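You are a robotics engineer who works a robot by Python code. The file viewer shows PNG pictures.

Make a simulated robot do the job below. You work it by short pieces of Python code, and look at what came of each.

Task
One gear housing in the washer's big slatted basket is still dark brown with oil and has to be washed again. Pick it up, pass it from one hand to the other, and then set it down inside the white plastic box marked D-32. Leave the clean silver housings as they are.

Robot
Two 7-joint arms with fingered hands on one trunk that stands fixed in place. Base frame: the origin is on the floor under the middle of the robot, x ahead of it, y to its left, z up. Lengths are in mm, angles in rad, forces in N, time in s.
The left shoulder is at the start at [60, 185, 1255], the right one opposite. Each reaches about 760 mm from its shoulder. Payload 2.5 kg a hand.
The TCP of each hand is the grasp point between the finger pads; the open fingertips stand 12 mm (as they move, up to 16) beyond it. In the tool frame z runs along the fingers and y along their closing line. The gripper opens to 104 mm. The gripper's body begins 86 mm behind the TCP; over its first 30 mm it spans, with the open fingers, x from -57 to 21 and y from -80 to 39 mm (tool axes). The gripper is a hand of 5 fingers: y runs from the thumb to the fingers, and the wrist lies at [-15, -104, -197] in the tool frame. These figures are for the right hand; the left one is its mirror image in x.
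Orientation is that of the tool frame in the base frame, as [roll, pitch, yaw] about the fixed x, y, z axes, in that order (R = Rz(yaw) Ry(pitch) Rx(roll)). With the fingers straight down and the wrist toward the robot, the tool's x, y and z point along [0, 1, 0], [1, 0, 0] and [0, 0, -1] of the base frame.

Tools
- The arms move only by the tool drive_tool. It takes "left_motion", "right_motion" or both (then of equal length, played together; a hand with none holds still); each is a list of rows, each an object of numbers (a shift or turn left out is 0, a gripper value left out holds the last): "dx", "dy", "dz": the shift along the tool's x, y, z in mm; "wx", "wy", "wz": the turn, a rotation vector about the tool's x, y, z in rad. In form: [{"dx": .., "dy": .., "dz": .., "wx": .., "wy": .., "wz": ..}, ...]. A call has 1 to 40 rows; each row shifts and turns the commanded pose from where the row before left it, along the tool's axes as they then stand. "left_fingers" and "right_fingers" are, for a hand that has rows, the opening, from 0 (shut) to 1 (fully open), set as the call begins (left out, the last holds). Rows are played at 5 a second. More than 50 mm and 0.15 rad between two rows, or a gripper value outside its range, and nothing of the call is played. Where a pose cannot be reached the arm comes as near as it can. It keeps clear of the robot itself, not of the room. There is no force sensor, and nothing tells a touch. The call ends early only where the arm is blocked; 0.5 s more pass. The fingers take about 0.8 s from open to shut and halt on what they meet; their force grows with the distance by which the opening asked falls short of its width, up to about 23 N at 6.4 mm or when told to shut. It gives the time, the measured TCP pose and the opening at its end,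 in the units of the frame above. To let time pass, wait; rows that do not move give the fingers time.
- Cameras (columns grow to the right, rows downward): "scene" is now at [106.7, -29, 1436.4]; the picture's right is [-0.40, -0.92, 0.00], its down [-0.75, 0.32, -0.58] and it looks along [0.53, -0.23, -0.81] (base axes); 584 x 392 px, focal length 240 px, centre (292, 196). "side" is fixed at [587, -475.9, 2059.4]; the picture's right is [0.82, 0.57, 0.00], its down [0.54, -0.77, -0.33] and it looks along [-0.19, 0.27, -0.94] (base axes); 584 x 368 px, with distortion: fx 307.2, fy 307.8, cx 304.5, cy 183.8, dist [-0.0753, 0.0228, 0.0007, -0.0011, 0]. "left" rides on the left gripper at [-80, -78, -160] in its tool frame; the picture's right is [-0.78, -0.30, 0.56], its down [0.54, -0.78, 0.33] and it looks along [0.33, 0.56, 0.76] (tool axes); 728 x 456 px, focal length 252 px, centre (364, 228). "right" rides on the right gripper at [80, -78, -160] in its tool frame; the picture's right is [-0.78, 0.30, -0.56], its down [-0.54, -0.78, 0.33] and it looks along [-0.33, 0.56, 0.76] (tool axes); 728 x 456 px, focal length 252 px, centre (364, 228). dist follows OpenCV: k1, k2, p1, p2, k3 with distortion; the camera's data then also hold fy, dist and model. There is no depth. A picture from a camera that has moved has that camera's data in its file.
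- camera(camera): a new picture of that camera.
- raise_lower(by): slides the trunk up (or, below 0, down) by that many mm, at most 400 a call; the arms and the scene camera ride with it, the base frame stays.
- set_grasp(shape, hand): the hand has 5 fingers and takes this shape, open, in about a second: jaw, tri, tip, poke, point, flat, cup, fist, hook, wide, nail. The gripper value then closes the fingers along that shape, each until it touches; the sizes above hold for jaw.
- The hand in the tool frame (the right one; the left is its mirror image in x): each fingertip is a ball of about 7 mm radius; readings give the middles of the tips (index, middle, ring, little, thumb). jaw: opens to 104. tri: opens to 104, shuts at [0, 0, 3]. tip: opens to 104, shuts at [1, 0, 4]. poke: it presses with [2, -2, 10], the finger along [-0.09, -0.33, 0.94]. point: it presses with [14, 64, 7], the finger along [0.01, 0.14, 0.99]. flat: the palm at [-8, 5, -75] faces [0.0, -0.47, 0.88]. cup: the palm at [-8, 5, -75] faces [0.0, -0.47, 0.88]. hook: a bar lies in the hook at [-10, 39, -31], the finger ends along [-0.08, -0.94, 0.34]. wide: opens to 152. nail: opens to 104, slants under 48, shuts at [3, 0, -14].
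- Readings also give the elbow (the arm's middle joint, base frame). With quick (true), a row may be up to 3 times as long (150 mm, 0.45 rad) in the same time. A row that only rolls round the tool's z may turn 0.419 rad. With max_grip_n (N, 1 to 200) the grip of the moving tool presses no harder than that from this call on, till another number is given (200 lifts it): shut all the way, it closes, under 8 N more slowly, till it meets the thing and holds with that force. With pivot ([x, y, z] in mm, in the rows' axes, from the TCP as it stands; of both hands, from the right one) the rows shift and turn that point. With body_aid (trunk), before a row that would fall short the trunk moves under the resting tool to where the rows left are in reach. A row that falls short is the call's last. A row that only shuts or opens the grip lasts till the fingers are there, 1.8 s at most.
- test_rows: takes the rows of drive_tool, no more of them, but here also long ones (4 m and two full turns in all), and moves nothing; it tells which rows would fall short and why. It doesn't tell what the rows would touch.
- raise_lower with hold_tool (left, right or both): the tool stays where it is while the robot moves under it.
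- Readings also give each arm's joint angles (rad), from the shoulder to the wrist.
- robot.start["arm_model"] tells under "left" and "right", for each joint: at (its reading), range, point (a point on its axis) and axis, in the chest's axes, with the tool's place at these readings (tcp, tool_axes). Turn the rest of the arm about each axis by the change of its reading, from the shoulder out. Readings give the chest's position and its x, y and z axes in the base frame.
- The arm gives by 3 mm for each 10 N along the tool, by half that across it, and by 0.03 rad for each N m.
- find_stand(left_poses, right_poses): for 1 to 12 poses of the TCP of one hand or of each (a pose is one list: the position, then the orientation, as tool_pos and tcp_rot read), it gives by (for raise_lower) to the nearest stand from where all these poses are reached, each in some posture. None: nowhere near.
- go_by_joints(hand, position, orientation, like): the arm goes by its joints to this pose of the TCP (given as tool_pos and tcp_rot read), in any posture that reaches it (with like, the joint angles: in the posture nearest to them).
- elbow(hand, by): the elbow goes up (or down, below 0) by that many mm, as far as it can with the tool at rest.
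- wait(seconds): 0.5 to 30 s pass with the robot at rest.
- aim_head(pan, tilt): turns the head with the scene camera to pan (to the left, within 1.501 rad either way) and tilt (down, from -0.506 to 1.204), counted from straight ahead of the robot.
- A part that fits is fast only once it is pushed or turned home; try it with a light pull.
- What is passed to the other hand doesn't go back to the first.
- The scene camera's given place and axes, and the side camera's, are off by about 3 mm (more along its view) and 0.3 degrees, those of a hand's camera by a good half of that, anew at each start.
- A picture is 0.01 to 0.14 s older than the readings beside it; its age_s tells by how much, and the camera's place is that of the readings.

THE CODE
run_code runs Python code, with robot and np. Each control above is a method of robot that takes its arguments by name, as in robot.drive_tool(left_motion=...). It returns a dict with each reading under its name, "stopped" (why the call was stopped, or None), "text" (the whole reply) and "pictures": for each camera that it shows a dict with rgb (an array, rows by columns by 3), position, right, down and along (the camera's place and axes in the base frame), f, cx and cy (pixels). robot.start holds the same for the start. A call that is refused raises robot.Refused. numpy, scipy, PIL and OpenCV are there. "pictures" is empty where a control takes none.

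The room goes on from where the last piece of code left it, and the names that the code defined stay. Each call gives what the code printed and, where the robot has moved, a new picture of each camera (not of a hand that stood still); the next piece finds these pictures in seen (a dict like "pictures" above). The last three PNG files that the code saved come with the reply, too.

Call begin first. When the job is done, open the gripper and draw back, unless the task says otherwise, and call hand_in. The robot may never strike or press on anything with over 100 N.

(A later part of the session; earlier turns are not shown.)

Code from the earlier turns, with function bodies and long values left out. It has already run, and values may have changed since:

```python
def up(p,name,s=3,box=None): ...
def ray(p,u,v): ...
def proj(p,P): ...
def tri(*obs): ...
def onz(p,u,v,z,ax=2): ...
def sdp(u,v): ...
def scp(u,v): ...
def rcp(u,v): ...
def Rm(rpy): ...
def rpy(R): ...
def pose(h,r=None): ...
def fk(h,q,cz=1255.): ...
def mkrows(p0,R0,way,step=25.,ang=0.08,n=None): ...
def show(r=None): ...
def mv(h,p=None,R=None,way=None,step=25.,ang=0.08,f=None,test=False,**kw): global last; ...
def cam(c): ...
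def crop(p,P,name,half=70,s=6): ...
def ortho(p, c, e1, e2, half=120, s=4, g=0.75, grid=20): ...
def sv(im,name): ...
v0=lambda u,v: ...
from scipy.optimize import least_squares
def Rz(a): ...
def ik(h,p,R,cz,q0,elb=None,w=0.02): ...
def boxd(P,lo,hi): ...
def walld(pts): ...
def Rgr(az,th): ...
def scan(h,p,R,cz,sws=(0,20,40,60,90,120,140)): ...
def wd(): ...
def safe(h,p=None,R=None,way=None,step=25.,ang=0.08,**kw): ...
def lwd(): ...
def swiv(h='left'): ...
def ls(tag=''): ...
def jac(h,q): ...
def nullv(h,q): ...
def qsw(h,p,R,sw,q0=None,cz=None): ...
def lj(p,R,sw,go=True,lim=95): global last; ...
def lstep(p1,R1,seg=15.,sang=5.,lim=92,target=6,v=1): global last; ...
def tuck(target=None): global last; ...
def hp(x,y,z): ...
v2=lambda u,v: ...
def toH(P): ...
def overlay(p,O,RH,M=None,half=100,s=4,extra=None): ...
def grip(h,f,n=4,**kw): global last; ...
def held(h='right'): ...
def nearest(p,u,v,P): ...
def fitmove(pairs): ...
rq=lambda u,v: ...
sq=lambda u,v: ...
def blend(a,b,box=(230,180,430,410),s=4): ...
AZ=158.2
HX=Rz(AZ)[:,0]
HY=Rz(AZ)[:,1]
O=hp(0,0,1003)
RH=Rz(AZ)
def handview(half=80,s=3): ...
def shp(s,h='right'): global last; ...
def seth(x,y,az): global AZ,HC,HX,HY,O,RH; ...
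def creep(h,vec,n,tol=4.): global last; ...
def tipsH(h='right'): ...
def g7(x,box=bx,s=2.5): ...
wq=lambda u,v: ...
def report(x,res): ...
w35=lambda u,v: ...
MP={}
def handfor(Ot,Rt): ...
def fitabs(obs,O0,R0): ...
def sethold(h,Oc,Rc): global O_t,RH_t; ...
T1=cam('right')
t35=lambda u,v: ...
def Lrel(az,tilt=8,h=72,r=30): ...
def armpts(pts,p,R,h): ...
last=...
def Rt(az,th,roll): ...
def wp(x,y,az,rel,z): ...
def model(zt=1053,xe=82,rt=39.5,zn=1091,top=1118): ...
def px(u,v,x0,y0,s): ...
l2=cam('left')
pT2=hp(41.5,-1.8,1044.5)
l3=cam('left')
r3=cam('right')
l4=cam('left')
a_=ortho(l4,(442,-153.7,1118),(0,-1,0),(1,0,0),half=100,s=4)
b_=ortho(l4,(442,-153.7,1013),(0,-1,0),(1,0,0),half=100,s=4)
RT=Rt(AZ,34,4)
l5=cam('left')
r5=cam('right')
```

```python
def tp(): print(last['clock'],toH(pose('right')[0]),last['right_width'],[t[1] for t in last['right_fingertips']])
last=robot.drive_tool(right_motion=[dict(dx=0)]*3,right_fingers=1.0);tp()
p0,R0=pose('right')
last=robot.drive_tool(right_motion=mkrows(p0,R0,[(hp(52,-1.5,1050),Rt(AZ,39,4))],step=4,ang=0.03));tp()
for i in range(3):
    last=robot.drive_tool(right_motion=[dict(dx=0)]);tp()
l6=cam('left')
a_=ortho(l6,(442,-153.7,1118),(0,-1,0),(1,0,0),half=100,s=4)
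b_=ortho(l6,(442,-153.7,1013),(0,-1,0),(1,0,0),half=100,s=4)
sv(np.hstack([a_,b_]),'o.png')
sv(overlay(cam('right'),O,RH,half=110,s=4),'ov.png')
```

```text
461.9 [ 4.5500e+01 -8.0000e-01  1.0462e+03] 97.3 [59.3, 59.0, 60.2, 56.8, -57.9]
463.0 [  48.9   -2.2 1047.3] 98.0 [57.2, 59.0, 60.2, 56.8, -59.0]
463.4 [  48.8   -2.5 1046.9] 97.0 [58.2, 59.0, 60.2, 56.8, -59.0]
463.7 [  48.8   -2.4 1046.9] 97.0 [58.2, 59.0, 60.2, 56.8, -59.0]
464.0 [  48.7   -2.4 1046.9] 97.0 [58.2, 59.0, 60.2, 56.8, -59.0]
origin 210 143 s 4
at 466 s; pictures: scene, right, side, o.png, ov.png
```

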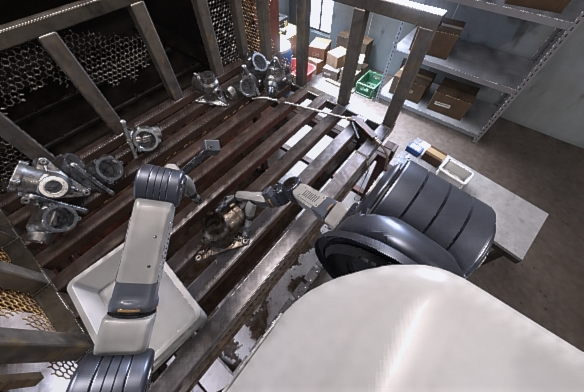

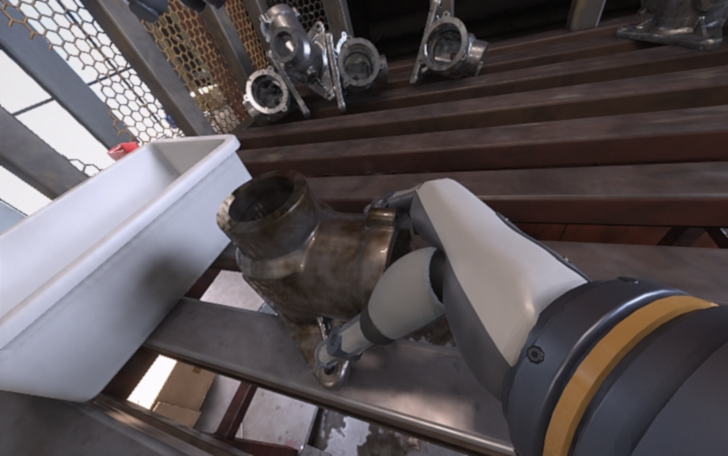

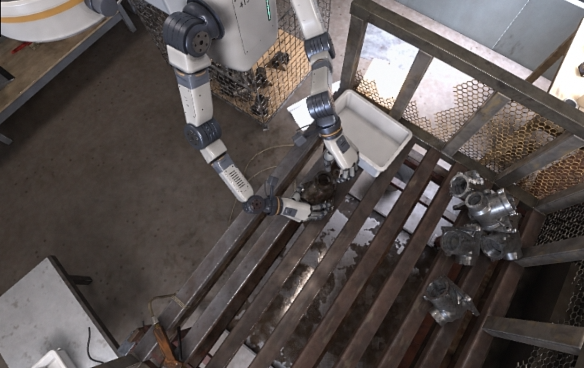

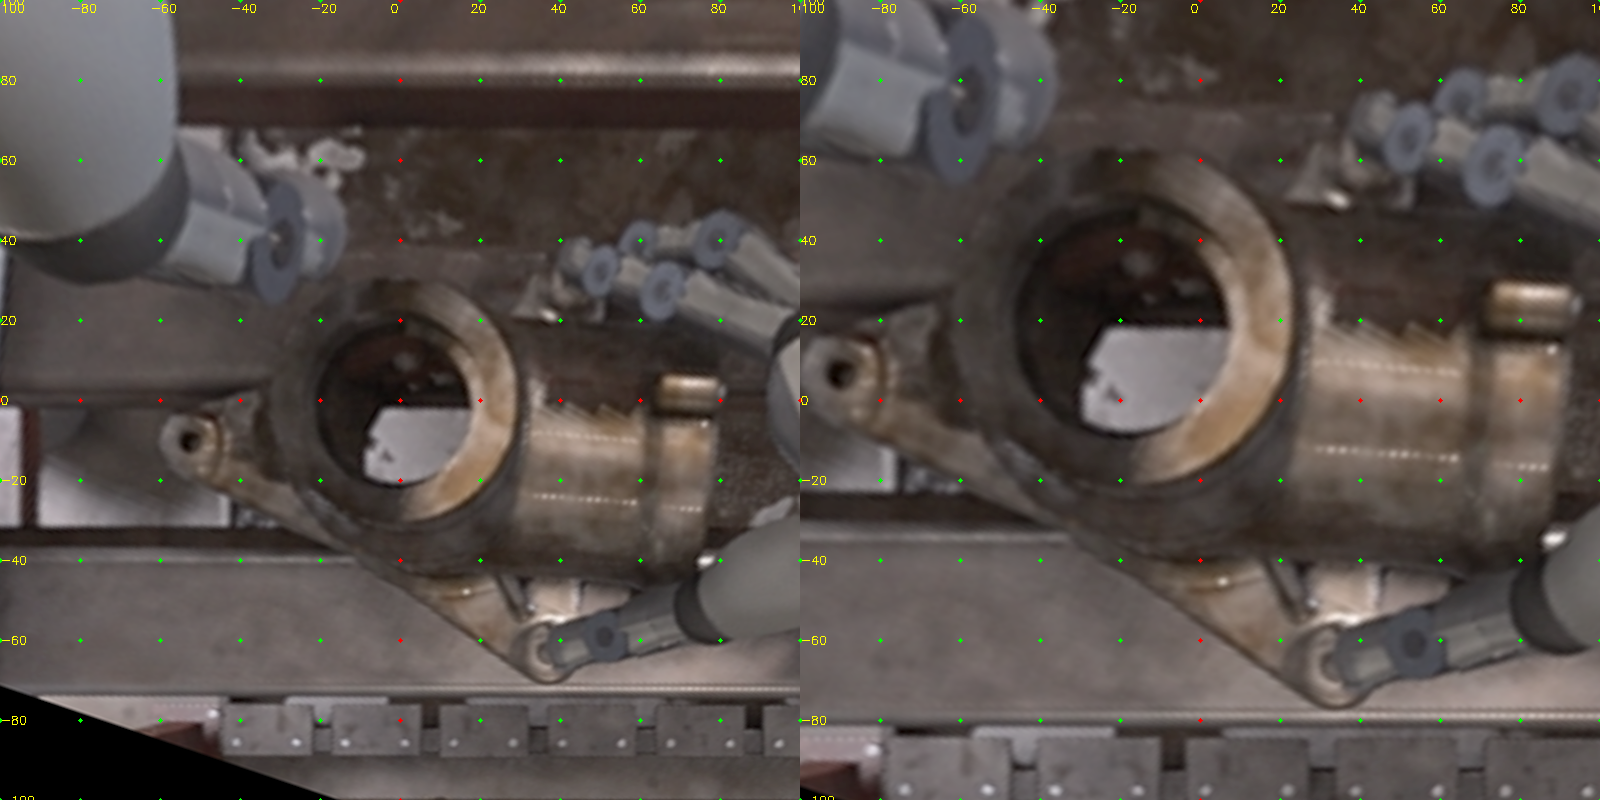

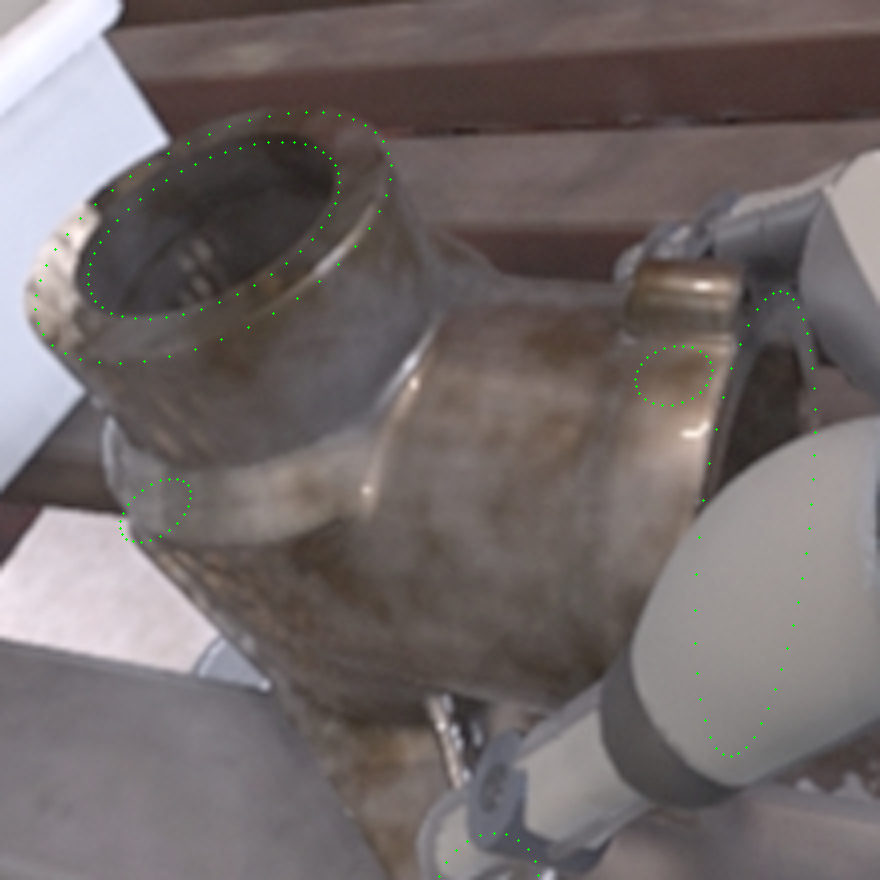

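```python
seth(441.2,-152.9,265.7)
RT=Rt(AZ,38,4);pT=hp(40,-1.5,1044.3)
mv('right',pT-80*RT[:,2],RT,step=12);tp()
last=robot.set_grasp(shape='jaw',hand='right');tp()
for i in range(2):
    last=robot.drive_tool(right_motion=[dict(dx=0)]*2);tp()
print(last['right_fingertips'])
r7=cam('right')
sv(overlay(r7,O,RH,half=110,s=4),'ov.png')
l7=cam('left')
a_=ortho(l7,(442,-153.7,1118),(0,-1,0),(1,0,0),half=100,s=4)
b_=ortho(l7,(442,-153.7,1013),(0,-1,0),(1,0,0),half=100,s=4)
sv(np.hstack([a_,b_]),'o.png')
```

```text
t 469.6 stopped None chest [0.1, -0.6, 1531.5]
  left [472.6, -156.2, 1220.7] [3.132, 0.175, 1.466] w 29.0 elb [234.3, 109.9, 1340.1] q [0.674, -0.22, -0.899, 1.368, 0.009, -1.398, 0.927]
  right [427.7, -255.1, 1094.7] [3.028, -0.904, 1.591] w 97.0 elb [83.1, -327.4, 1300.7] q [0.014, 0.546, 0.077, 1.089, 1.826, -0.948, -0.618]
469.6 [ 102.9   -5.8 1094.7] 97.0 [58.2, 59.0, 60.2, 56.8, -59.0]
470.6 [ 102.9   -5.5 1094.5] 97.0 [58.2, 59.0, 60.2, 56.8, -59.0]
471.1 [ 102.8   -5.5 1094.5] 97.0 [58.2, 59.0, 60.2, 56.8, -59.0]
471.6 [ 102.8   -5.5 1094.5] 97.0 [58.2, 59.0, 60.2, 56.8, -59.0]
[[6.2, 58.2, 3.0], [-10.9, 59.0, 4.4], [-27.5, 60.2, 1.3], [-43.1, 56.8, -19.1], [0.3, -59.0, 1.7]]
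origin 181 164 s 4
at 472 s; pictures: scene, right, side, ov.png, o.png
```

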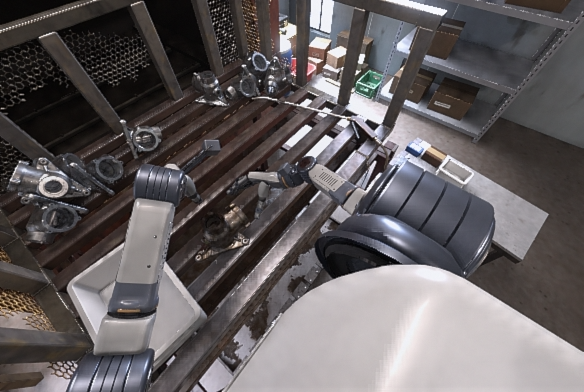

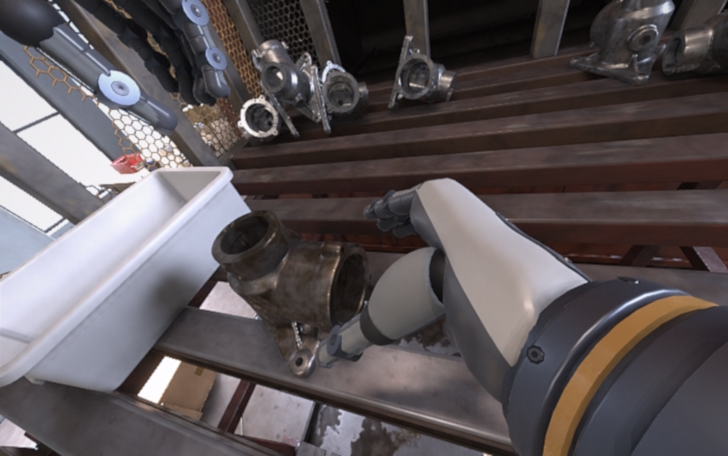

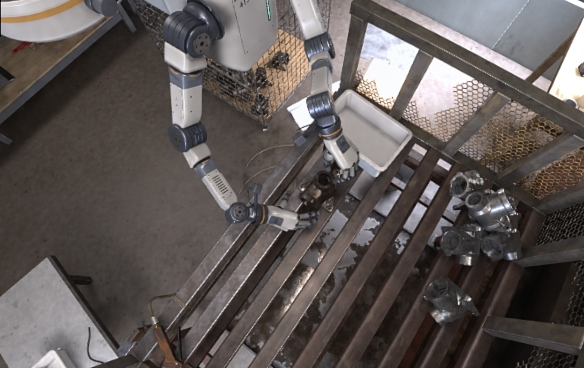

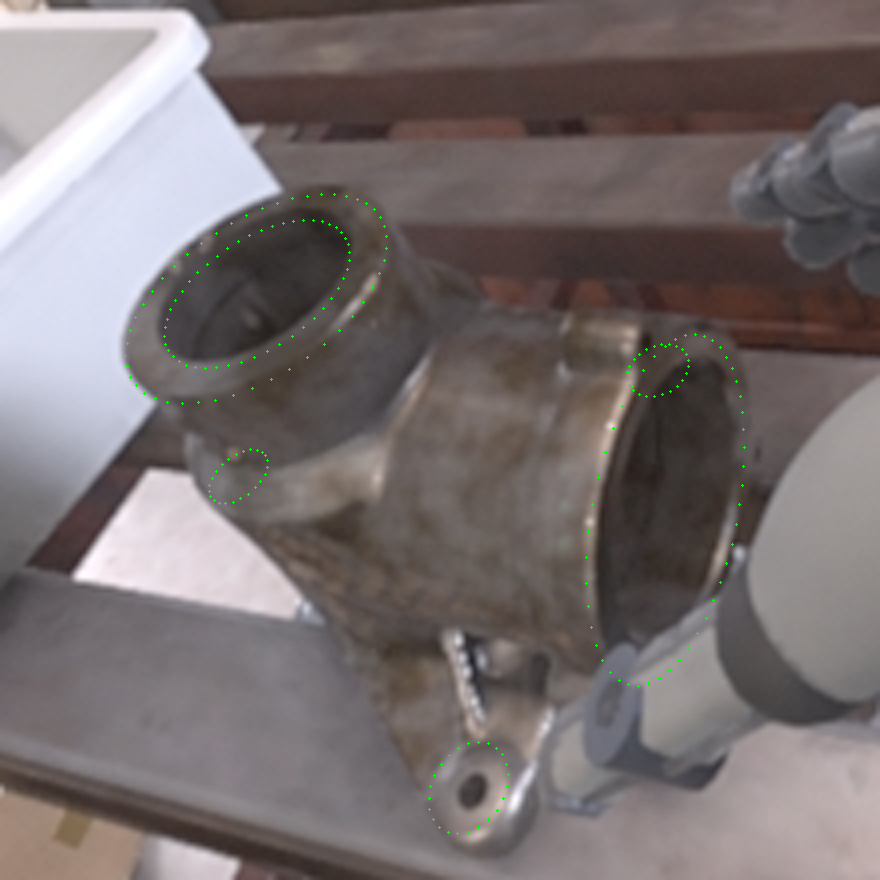

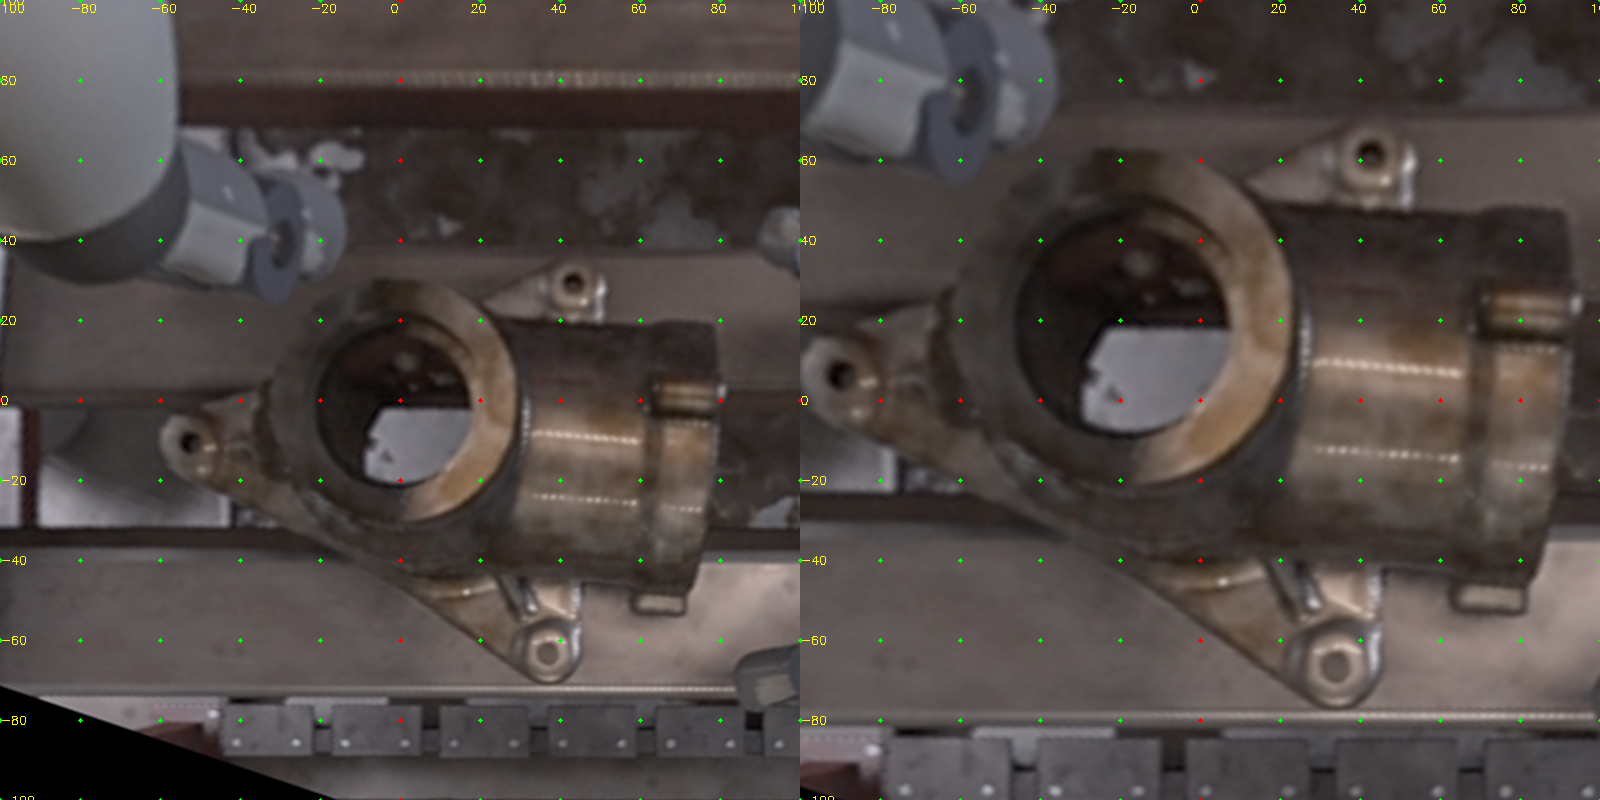

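```python
mv('right',pT-115*RT[:,2],RT,step=15);tp()
ra=cam('right');la=cam('left')
for f in (0.6,0.1,1.0):
    last=robot.drive_tool(right_motion=[dict(dx=0)]*5,right_fingers=f);tp();print('   ',last['right_fingertips'])
rb=cam('right');lb=cam('left')
sv(blend(la,lb,box=(460,150,728,380),s=3),'b.png')
```

```text
t 475.2 stopped None chest [0.0, -0.7, 1531.5]
  left [472.5, -156.2, 1220.7] [3.132, 0.175, 1.466] w 29.0 elb [233.9, 112.2, 1336.1] q [0.674, -0.22, -0.899, 1.368, 0.009, -1.398, 0.927]
  right [426.1, -283.8, 1113.7] [3.026, -0.903, 1.583] w 97.0 elb [79.9, -339.0, 1309.7] q [-0.003, 0.607, 0.119, 1.11, 1.85, -0.991, -0.579]
475.2 [ 131.7   -5.2 1113.7] 97.0 [58.2, 59.0, 60.2, 56.8, -59.0]
477.1 [ 131.6   -5.2 1113.8] 61.9 [38.4, 37.6, 39.0, 40.9, -39.2]
    [[5.7, 38.4, 3.3], [-12.0, 37.6, 4.9], [-27.1, 39.0, -0.1], [-43.1, 40.9, -11.3], [0.4, -39.2, 3.5]]
479.1 [ 131.6   -5.2 1113.8] 9.9 [12.2, 12.0, 13.4, 15.7, -13.5]
    [[5.7, 12.2, 4.3], [-10.9, 12.0, 4.1], [-26.5, 13.4, 0.2], [-42.7, 15.7, -12.9], [0.0, -13.5, 3.3]]
481.1 [ 131.6   -5.2 1113.8] 104.0 [59.5, 59.1, 60.5, 57.0, -59.1]
    [[5.8, 59.5, 3.1], [-11.7, 59.1, 3.9], [-27.8, 60.5, 0.3], [-42.9, 57.0, -19.2], [0.0, -59.1, 2.7]]
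at 481 s; pictures: scene, right, side, b.png
```

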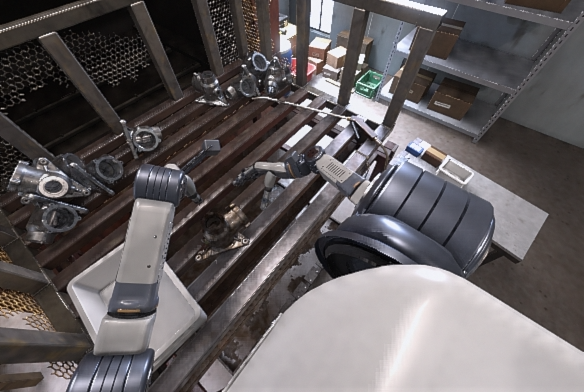

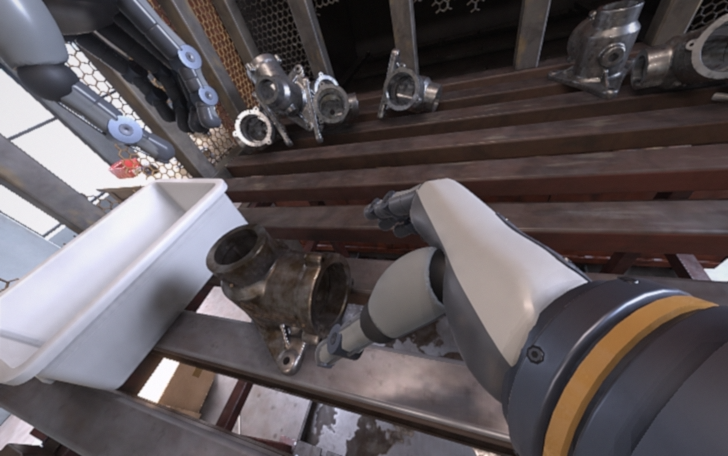

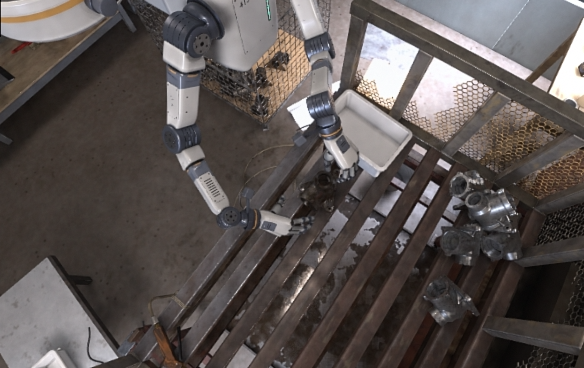

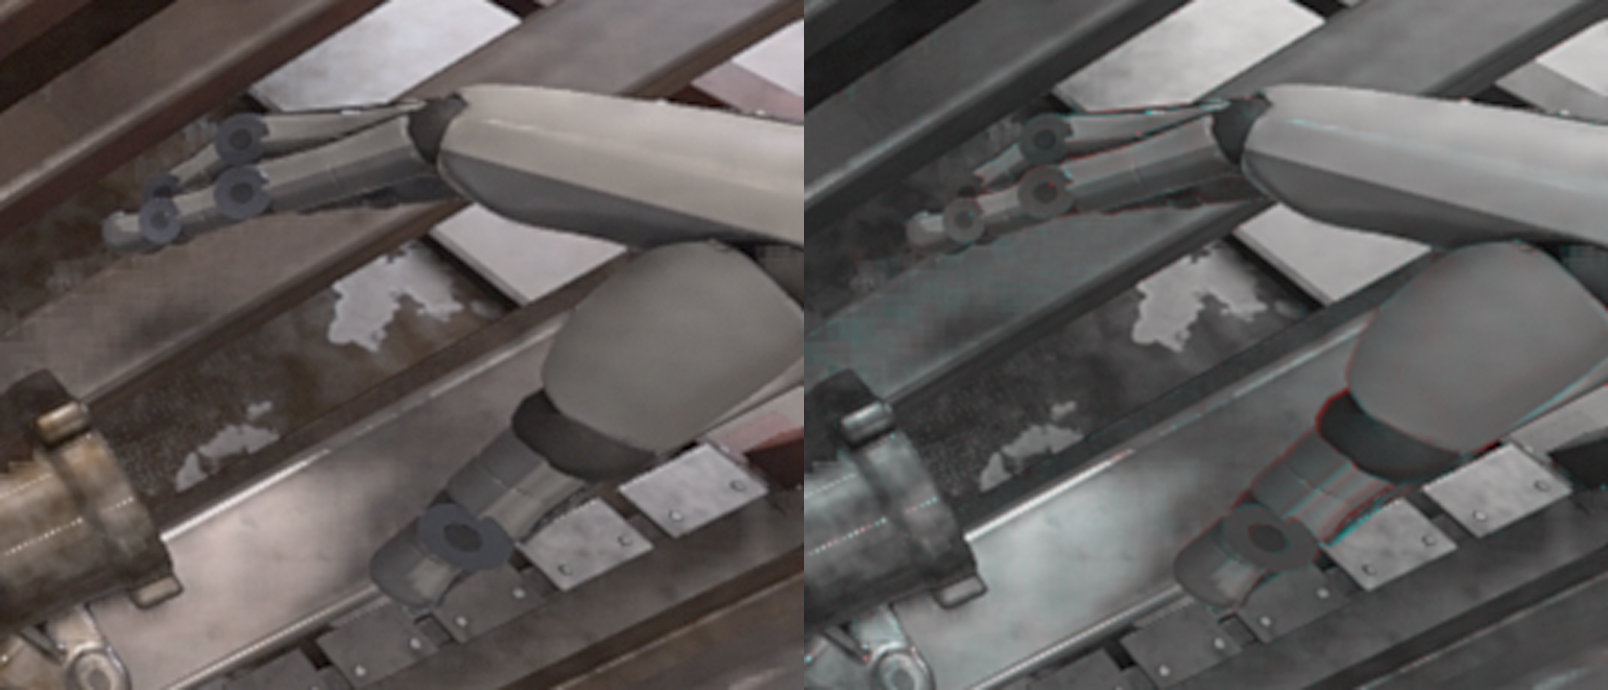

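```python
seth(441.4,-153.0,265.8)
RT=Rt(AZ,39,4);pT=hp(40,-1.5,1044.3)
mv('right',pT-45*RT[:,2],RT,step=15);tp()
for d in (30,18,9,4,0):
    p0,R0=pose('right')
    last=robot.drive_tool(right_motion=mkrows(p0,R0,[(pT-d*RT[:,2],RT)],n=2));tp()
tipsH()
r8=cam('right');l8=cam('left')
up(l8,'l.png',6,(420,230,580,390))
sv(blend(T1,r8,box=(200,160,460,420),s=3),'b2.png')
```

```text
t 482.6 stopped None chest [0.2, -0.6, 1531.5]
  left [472.7, -156.1, 1220.7] [3.132, 0.175, 1.466] w 29.0 elb [232.0, 113.4, 1337.4] q [0.675, -0.22, -0.899, 1.368, 0.009, -1.398, 0.927]
  right [432.6, -226.4, 1073.1] [3.04, -0.886, 1.573] w 104.0 elb [86.8, -308.4, 1291.4] q [0.024, 0.475, 0.042, 1.086, 1.766, -0.876, -0.621]
482.6 [  73.8   -3.4 1073.1] 104.0 [59.5, 59.1, 60.5, 57.0, -59.1]
483.5 [  64.7   -3.4 1062.7] 104.0 [59.5, 59.1, 60.5, 57.0, -59.1]
484.3 [  54.3   -2.9 1055.9] 104.0 [59.5, 59.1, 60.5, 57.0, -59.1]
485.0 [  46.5   -1.1 1050.4] 104.0 [59.5, 59.1, 60.5, 57.0, -59.1]
485.9 [  43.4   -1.7 1046.3] 104.0 [59.5, 59.1, 60.5, 57.0, -59.1]
486.5 [ 4.1700e+01 -4.0000e-01  1.0447e+03] 104.0 [59.5, 59.1, 60.5, 57.0, -60.0]
    [5.8, 59.5, 3.1] [  36.    58.8 1051.2] r 68.9
    [-11.7, 59.1, 3.9] [  46.4   59.3 1037.1] r 75.3
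    [-27.8, 60.5, 0.3] [  59.3   61.3 1026.9] r 85.3
    [-42.9, 57.0, -19.2] [  84.    57.6 1027.2] r 101.9
    [-0.8, -60.0, 2.7] [  39.8  -60.2 1038.4] r 72.2
at 487 s; pictures: scene, right, side, l.png, b2.png
```

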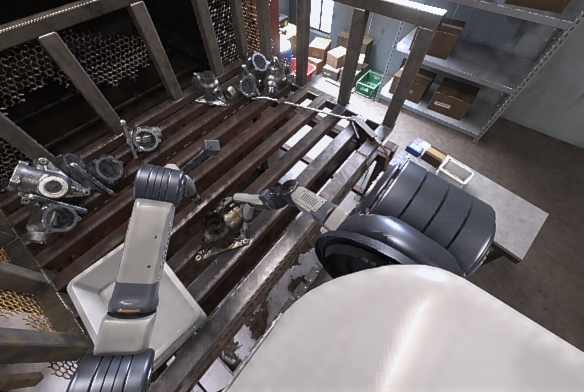

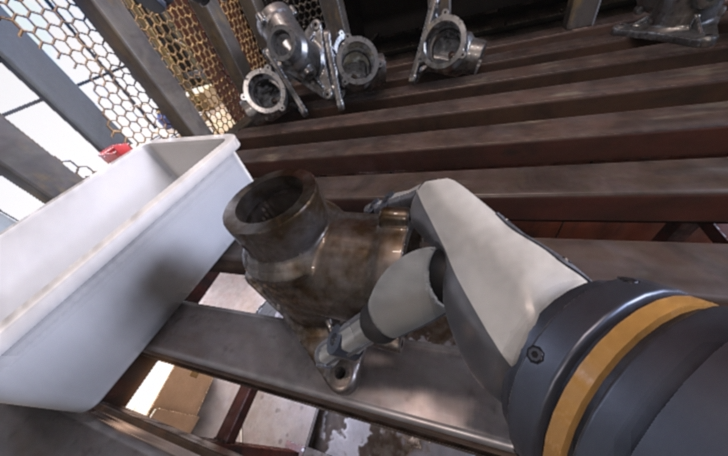

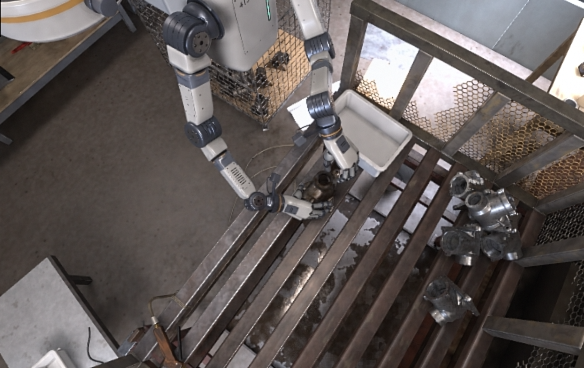

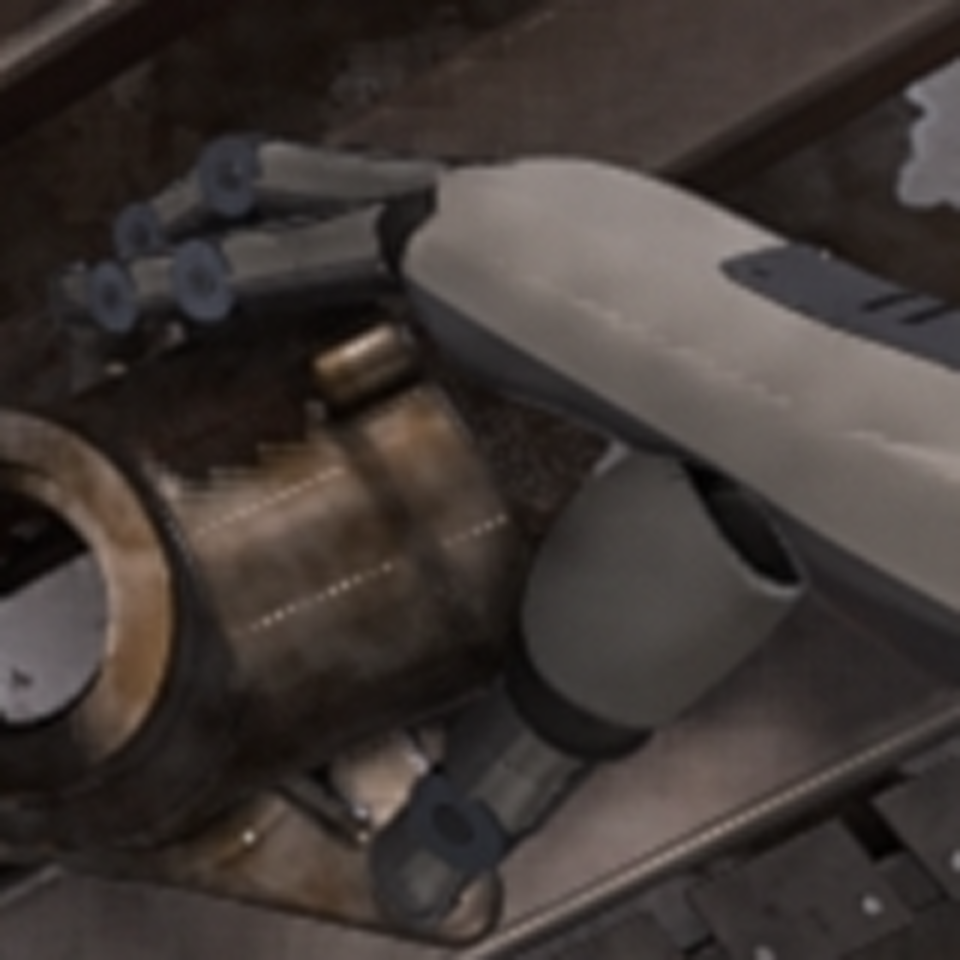

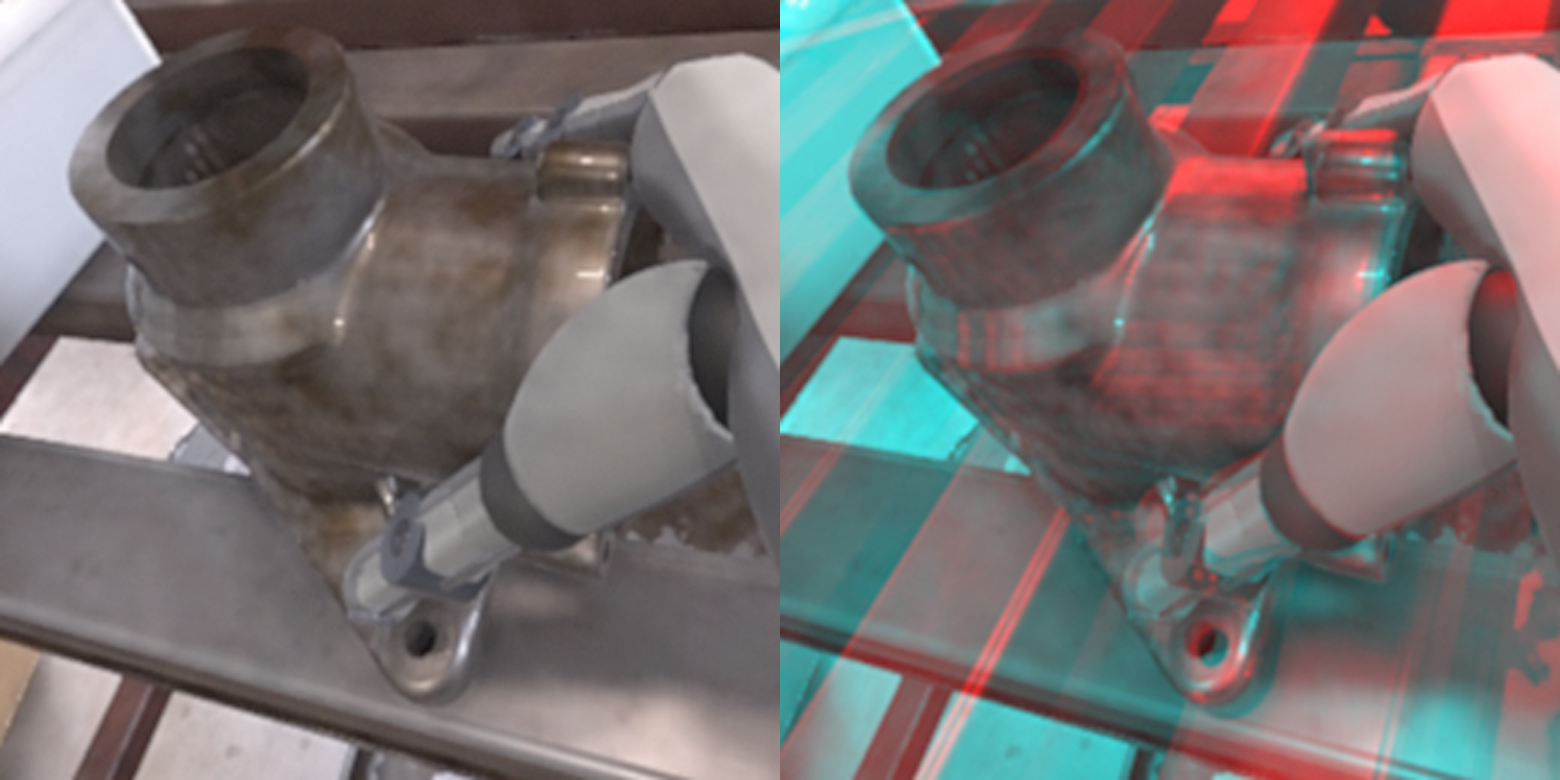

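```python
p0,R0=pose('right')
last=robot.drive_tool(right_motion=mkrows(p0,R0,[(p0+1.5*HX-3*HY+[0,0,0.5],R0)],n=2));tp()
last=robot.drive_tool(right_motion=[dict(dx=0)]*5,right_fingers=0);tp()
tipsH()
r9=cam('right');l9=cam('left')
up(l9,'l.png',6,(420,230,580,390))
sv(blend(T1,r9,box=(200,160,460,420),s=3),'b2.png')
```

```text
487.3 [  41.1   -3.9 1046.5] 103.9 [59.5, 59.1, 60.5, 57.0, -60.0]
488.8 [  40.9   -6.6 1045.5] 87.9 [55.8, 44.2, 44.8, 44.3, -48.7]
    [6.2, 55.8, 3.8] [  34.3   48.9 1051.6] r 59.7
    [-11.1, 44.2, 3.7] [  45.2   38.2 1037.5] r 59.2
    [-26.8, 44.8, 0.0] [  57.9   39.4 1027.6] r 70.0
    [-40.9, 44.3, -13.2] [  77.1   39.  1024.9] r 86.4
    [0.8, -48.7, 3.6] [  37.4  -55.1 1040.7] r 66.6
at 489 s; pictures: scene, right, side, l.png, b2.png
```

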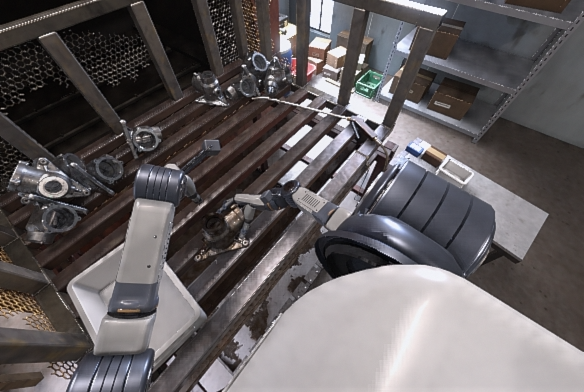

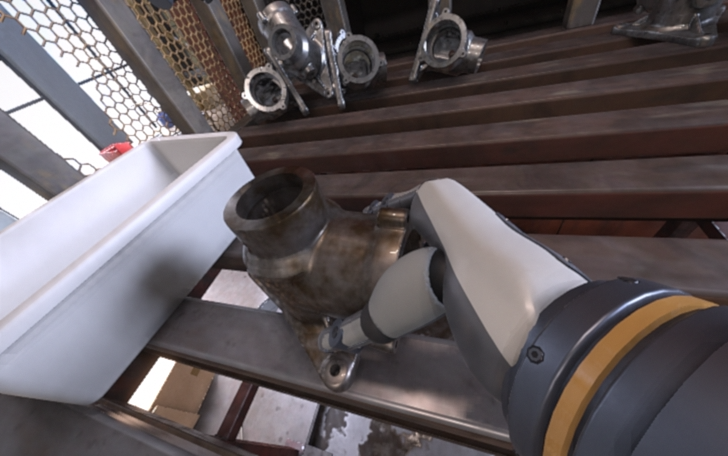

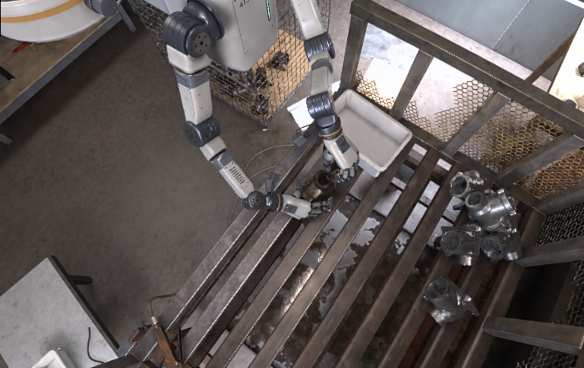

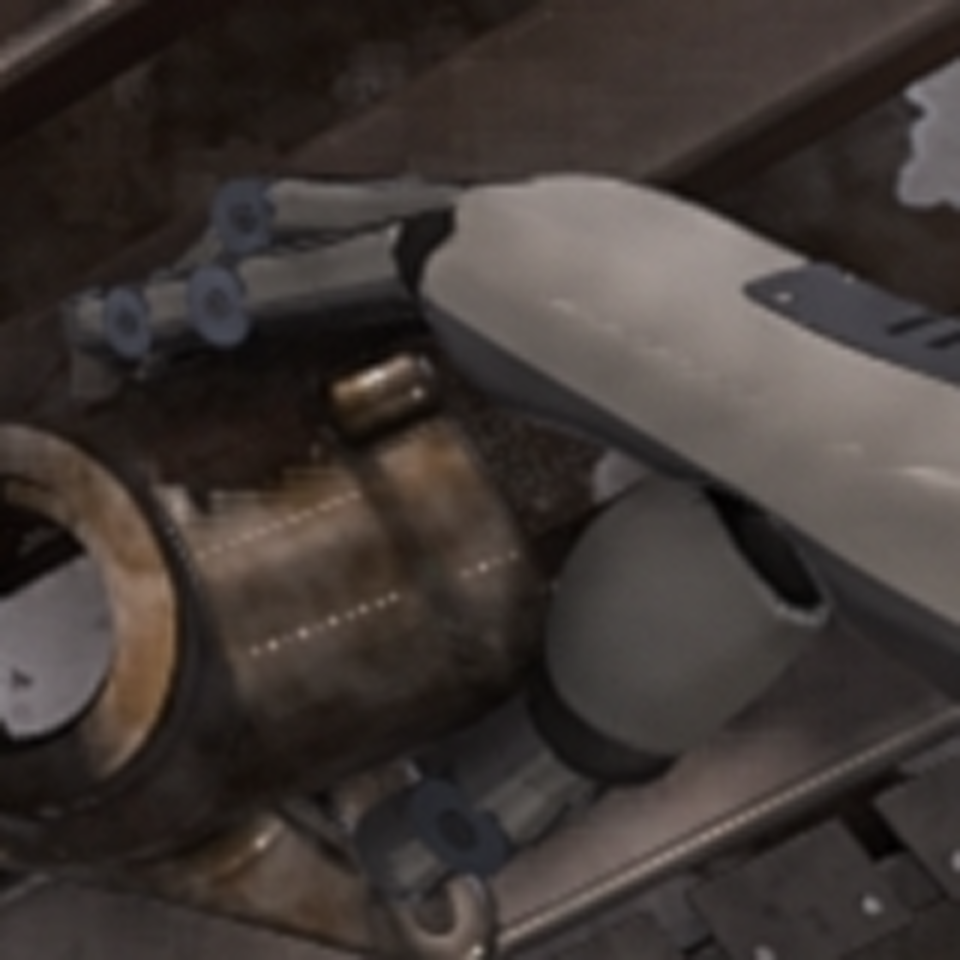

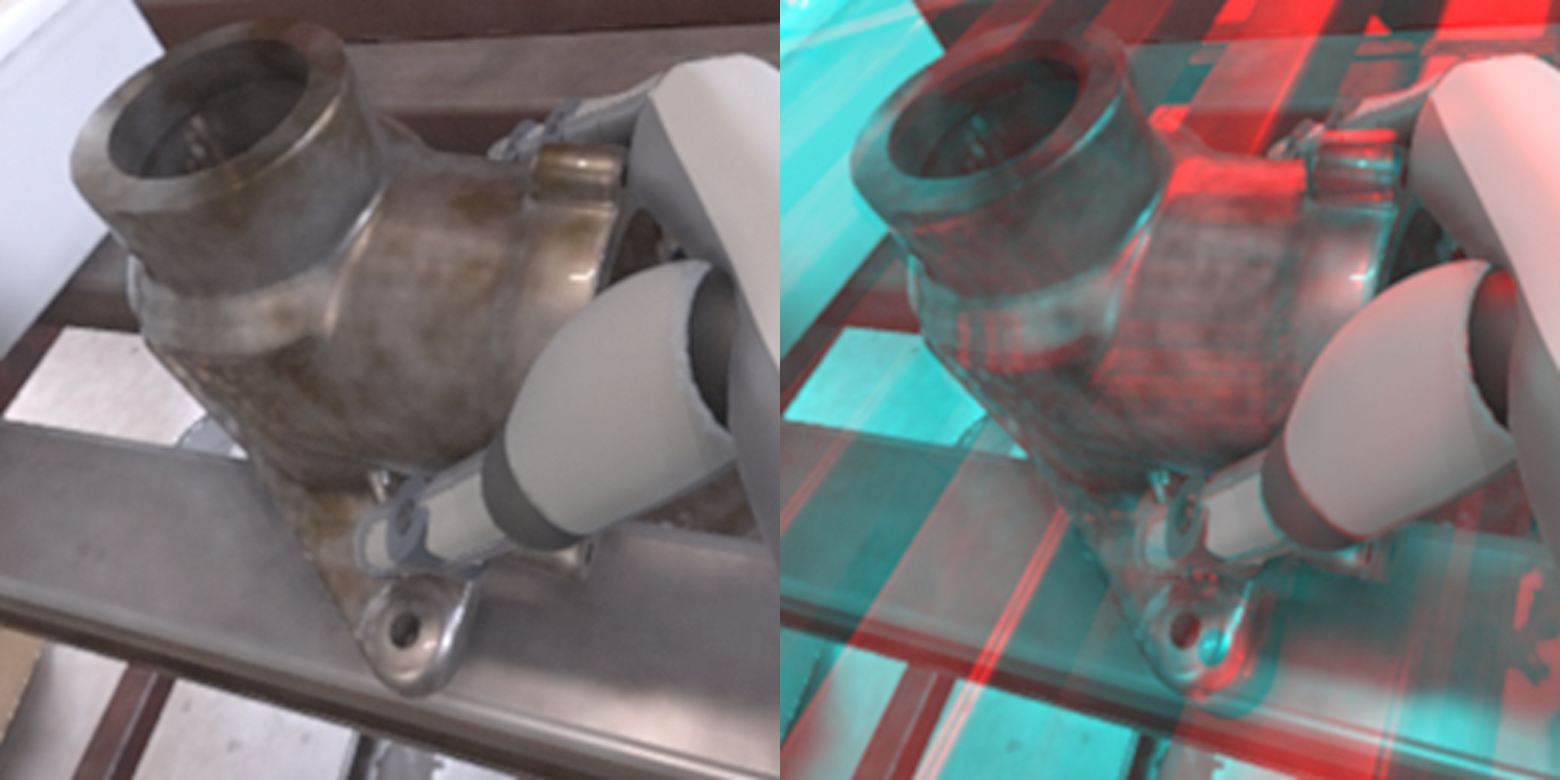

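```python
a_=ortho(l9,(442,-153.7,1118),(0,-1,0),(1,0,0),half=100,s=4)
b_=ortho(l9,(442,-153.7,1013),(0,-1,0),(1,0,0),half=100,s=4)
sv(np.hstack([a_,b_]),'o.png')
def toolpose(pic,h='right'):
    Cc=np.stack([pic['right'],pic['down'],pic['along']],1)
    return Cc,np.array(pic['position'])
p0,R0=pose('right')
Cc,cp=toolpose(r9);Ct=R0.T@Cc;ct=R0.T@(cp-p0)
def handof(pic):
    Cc,cp=toolpose(pic);R=Cc@Ct.T;return cp-R@ct,R
def fitflat(pic,obs,x0):
    def f(x):
        r=[]
        for k,uv in obs:
            Q=np.array([x[0],x[1],1003])+Rz(x[2])@MP[k];r+=list(proj(pic,Q)[0]-uv)
        return r
    s=least_squares(f,x0);print('fit',s.x.round(1),np.round(s.fun,1))
    p,R=handof(pic);Rh=Rz(s.x[2]);print('  tcp',(Rh.T@(p-[s.x[0],s.x[1],1003])).round(1),'z',(Rh.T@R[:,2]).round(3),'y',(Rh.T@R[:,1]).round(3))
    return s.x
b3=lambda u,v:np.array(px(u,v,200,160,3))
x=fitflat(T1,[('A',b3(433,648)),('N',b3(204,133)),('L',b3(530,150))],[330,-450,177])
x=fitflat(r9,[('A',b3(405,629)),('N',b3(210,112)),('L',b3(535,162))],[440,-153,262])
```

```text
fit [ 330.5 -559.4  180.4] [ 1.3  0.8  4.8  0.5 -5.   0.5]
  tcp [35.4 -1.1 42.3] z [-0.828  0.028 -0.56 ] y [-0.018  0.997  0.076]
fit [ 439.8 -154.4  261.8] [ 0.4  0.7  4.7  1.8 -4.3 -0.7]
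  tcp [39.6 -2.4 42.5] z [-0.779 -0.01  -0.628] y [-0.065  0.996  0.065]
at 489 s; pictures: o.png
```

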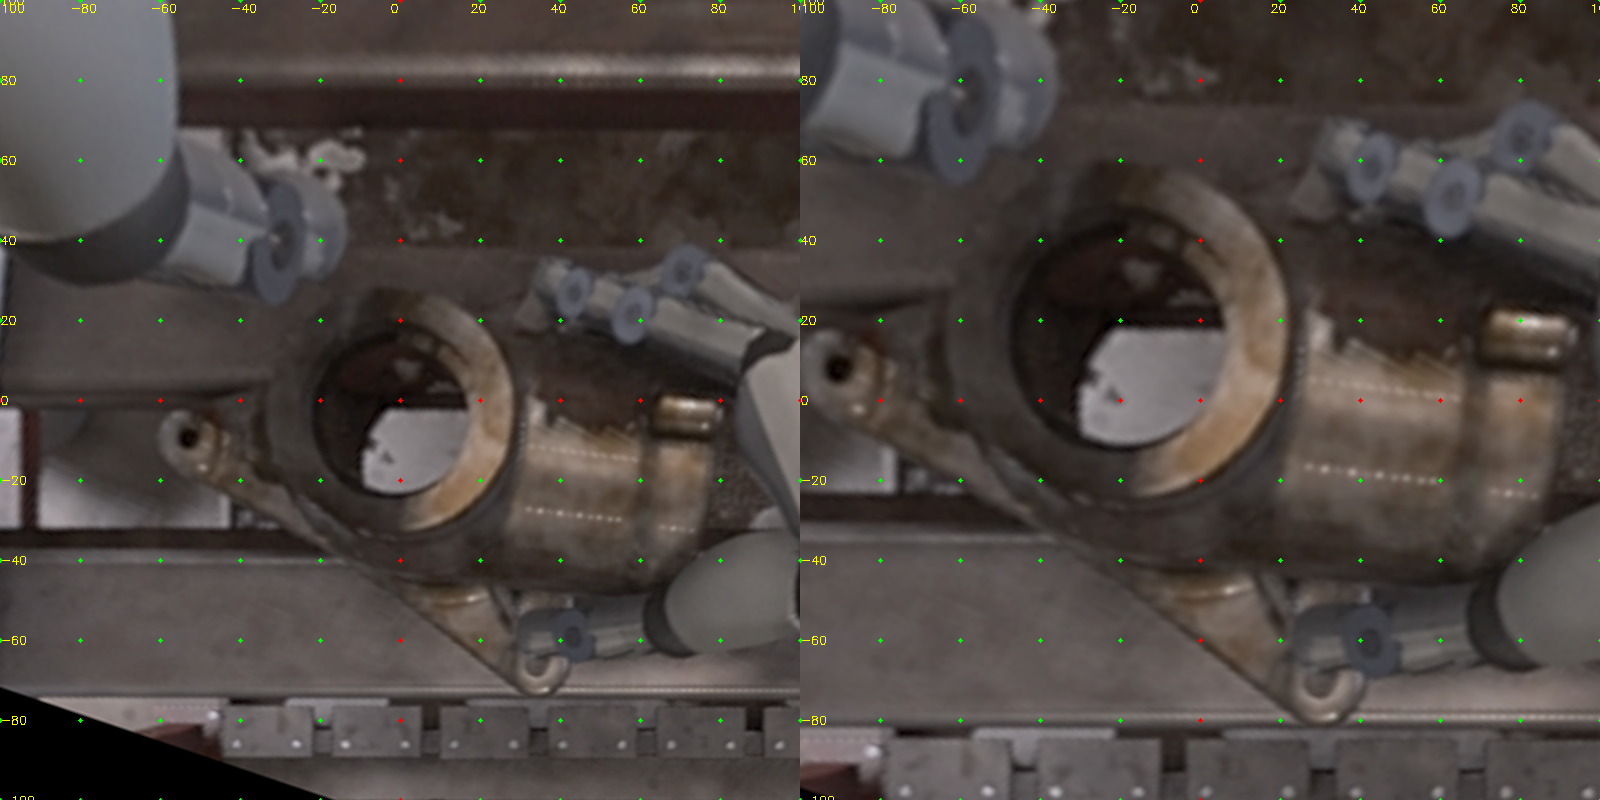

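```python
seth(439.8,-152.3,263.2)
def Lpose(Oc,Rc,h=72,az=88,tilt=10,dx=3,r=30):
    pl,Rl_=Lrel(az,tilt,h,r);pl=pl+[dx,0,0]
    return Oc+Rc@pl,Rc@Rl_
PL,QL=Lpose(O,RH)
print(PL,np.degrees(rpy(QL)))
lstep((PL[0],PL[1],1203),QL,seg=25,sang=5,lim=90)
tp()
l10=cam('left');r10=cam('right')
sv(overlay(l10,O,RH,half=110,s=4),'ov.png')
sv(blend(r9,r10,box=(200,160,460,420),s=3),'b2.png')
```

```text
[ 469.09163954 -159.86847161 1075.        ] [179.6474221    9.99384571  81.16917241]
1 [467.8, -158.7, 1203.0] yaw -9 elb [237.1, 118.4, 1334.8] sw 23>28 wall 129>121 1532.2
end 490.6 [467.8, -158.7, 1203.2] [3.133, 0.175, 1.42] elb [236.5, 121.3, 1337.8] sw 28 wall 121 [0.688, -0.183, -0.965, 1.332, 0.066, -1.319, 0.942] 1532.2 None
490.6 [  41.6   -3.1 1045.6] 84.3 [51.6, 43.6, 45.7, 46.2, -43.8]
origin 330 216 s 4
at 491 s; pictures: scene, right, left, side, ov.png, b2.png
```

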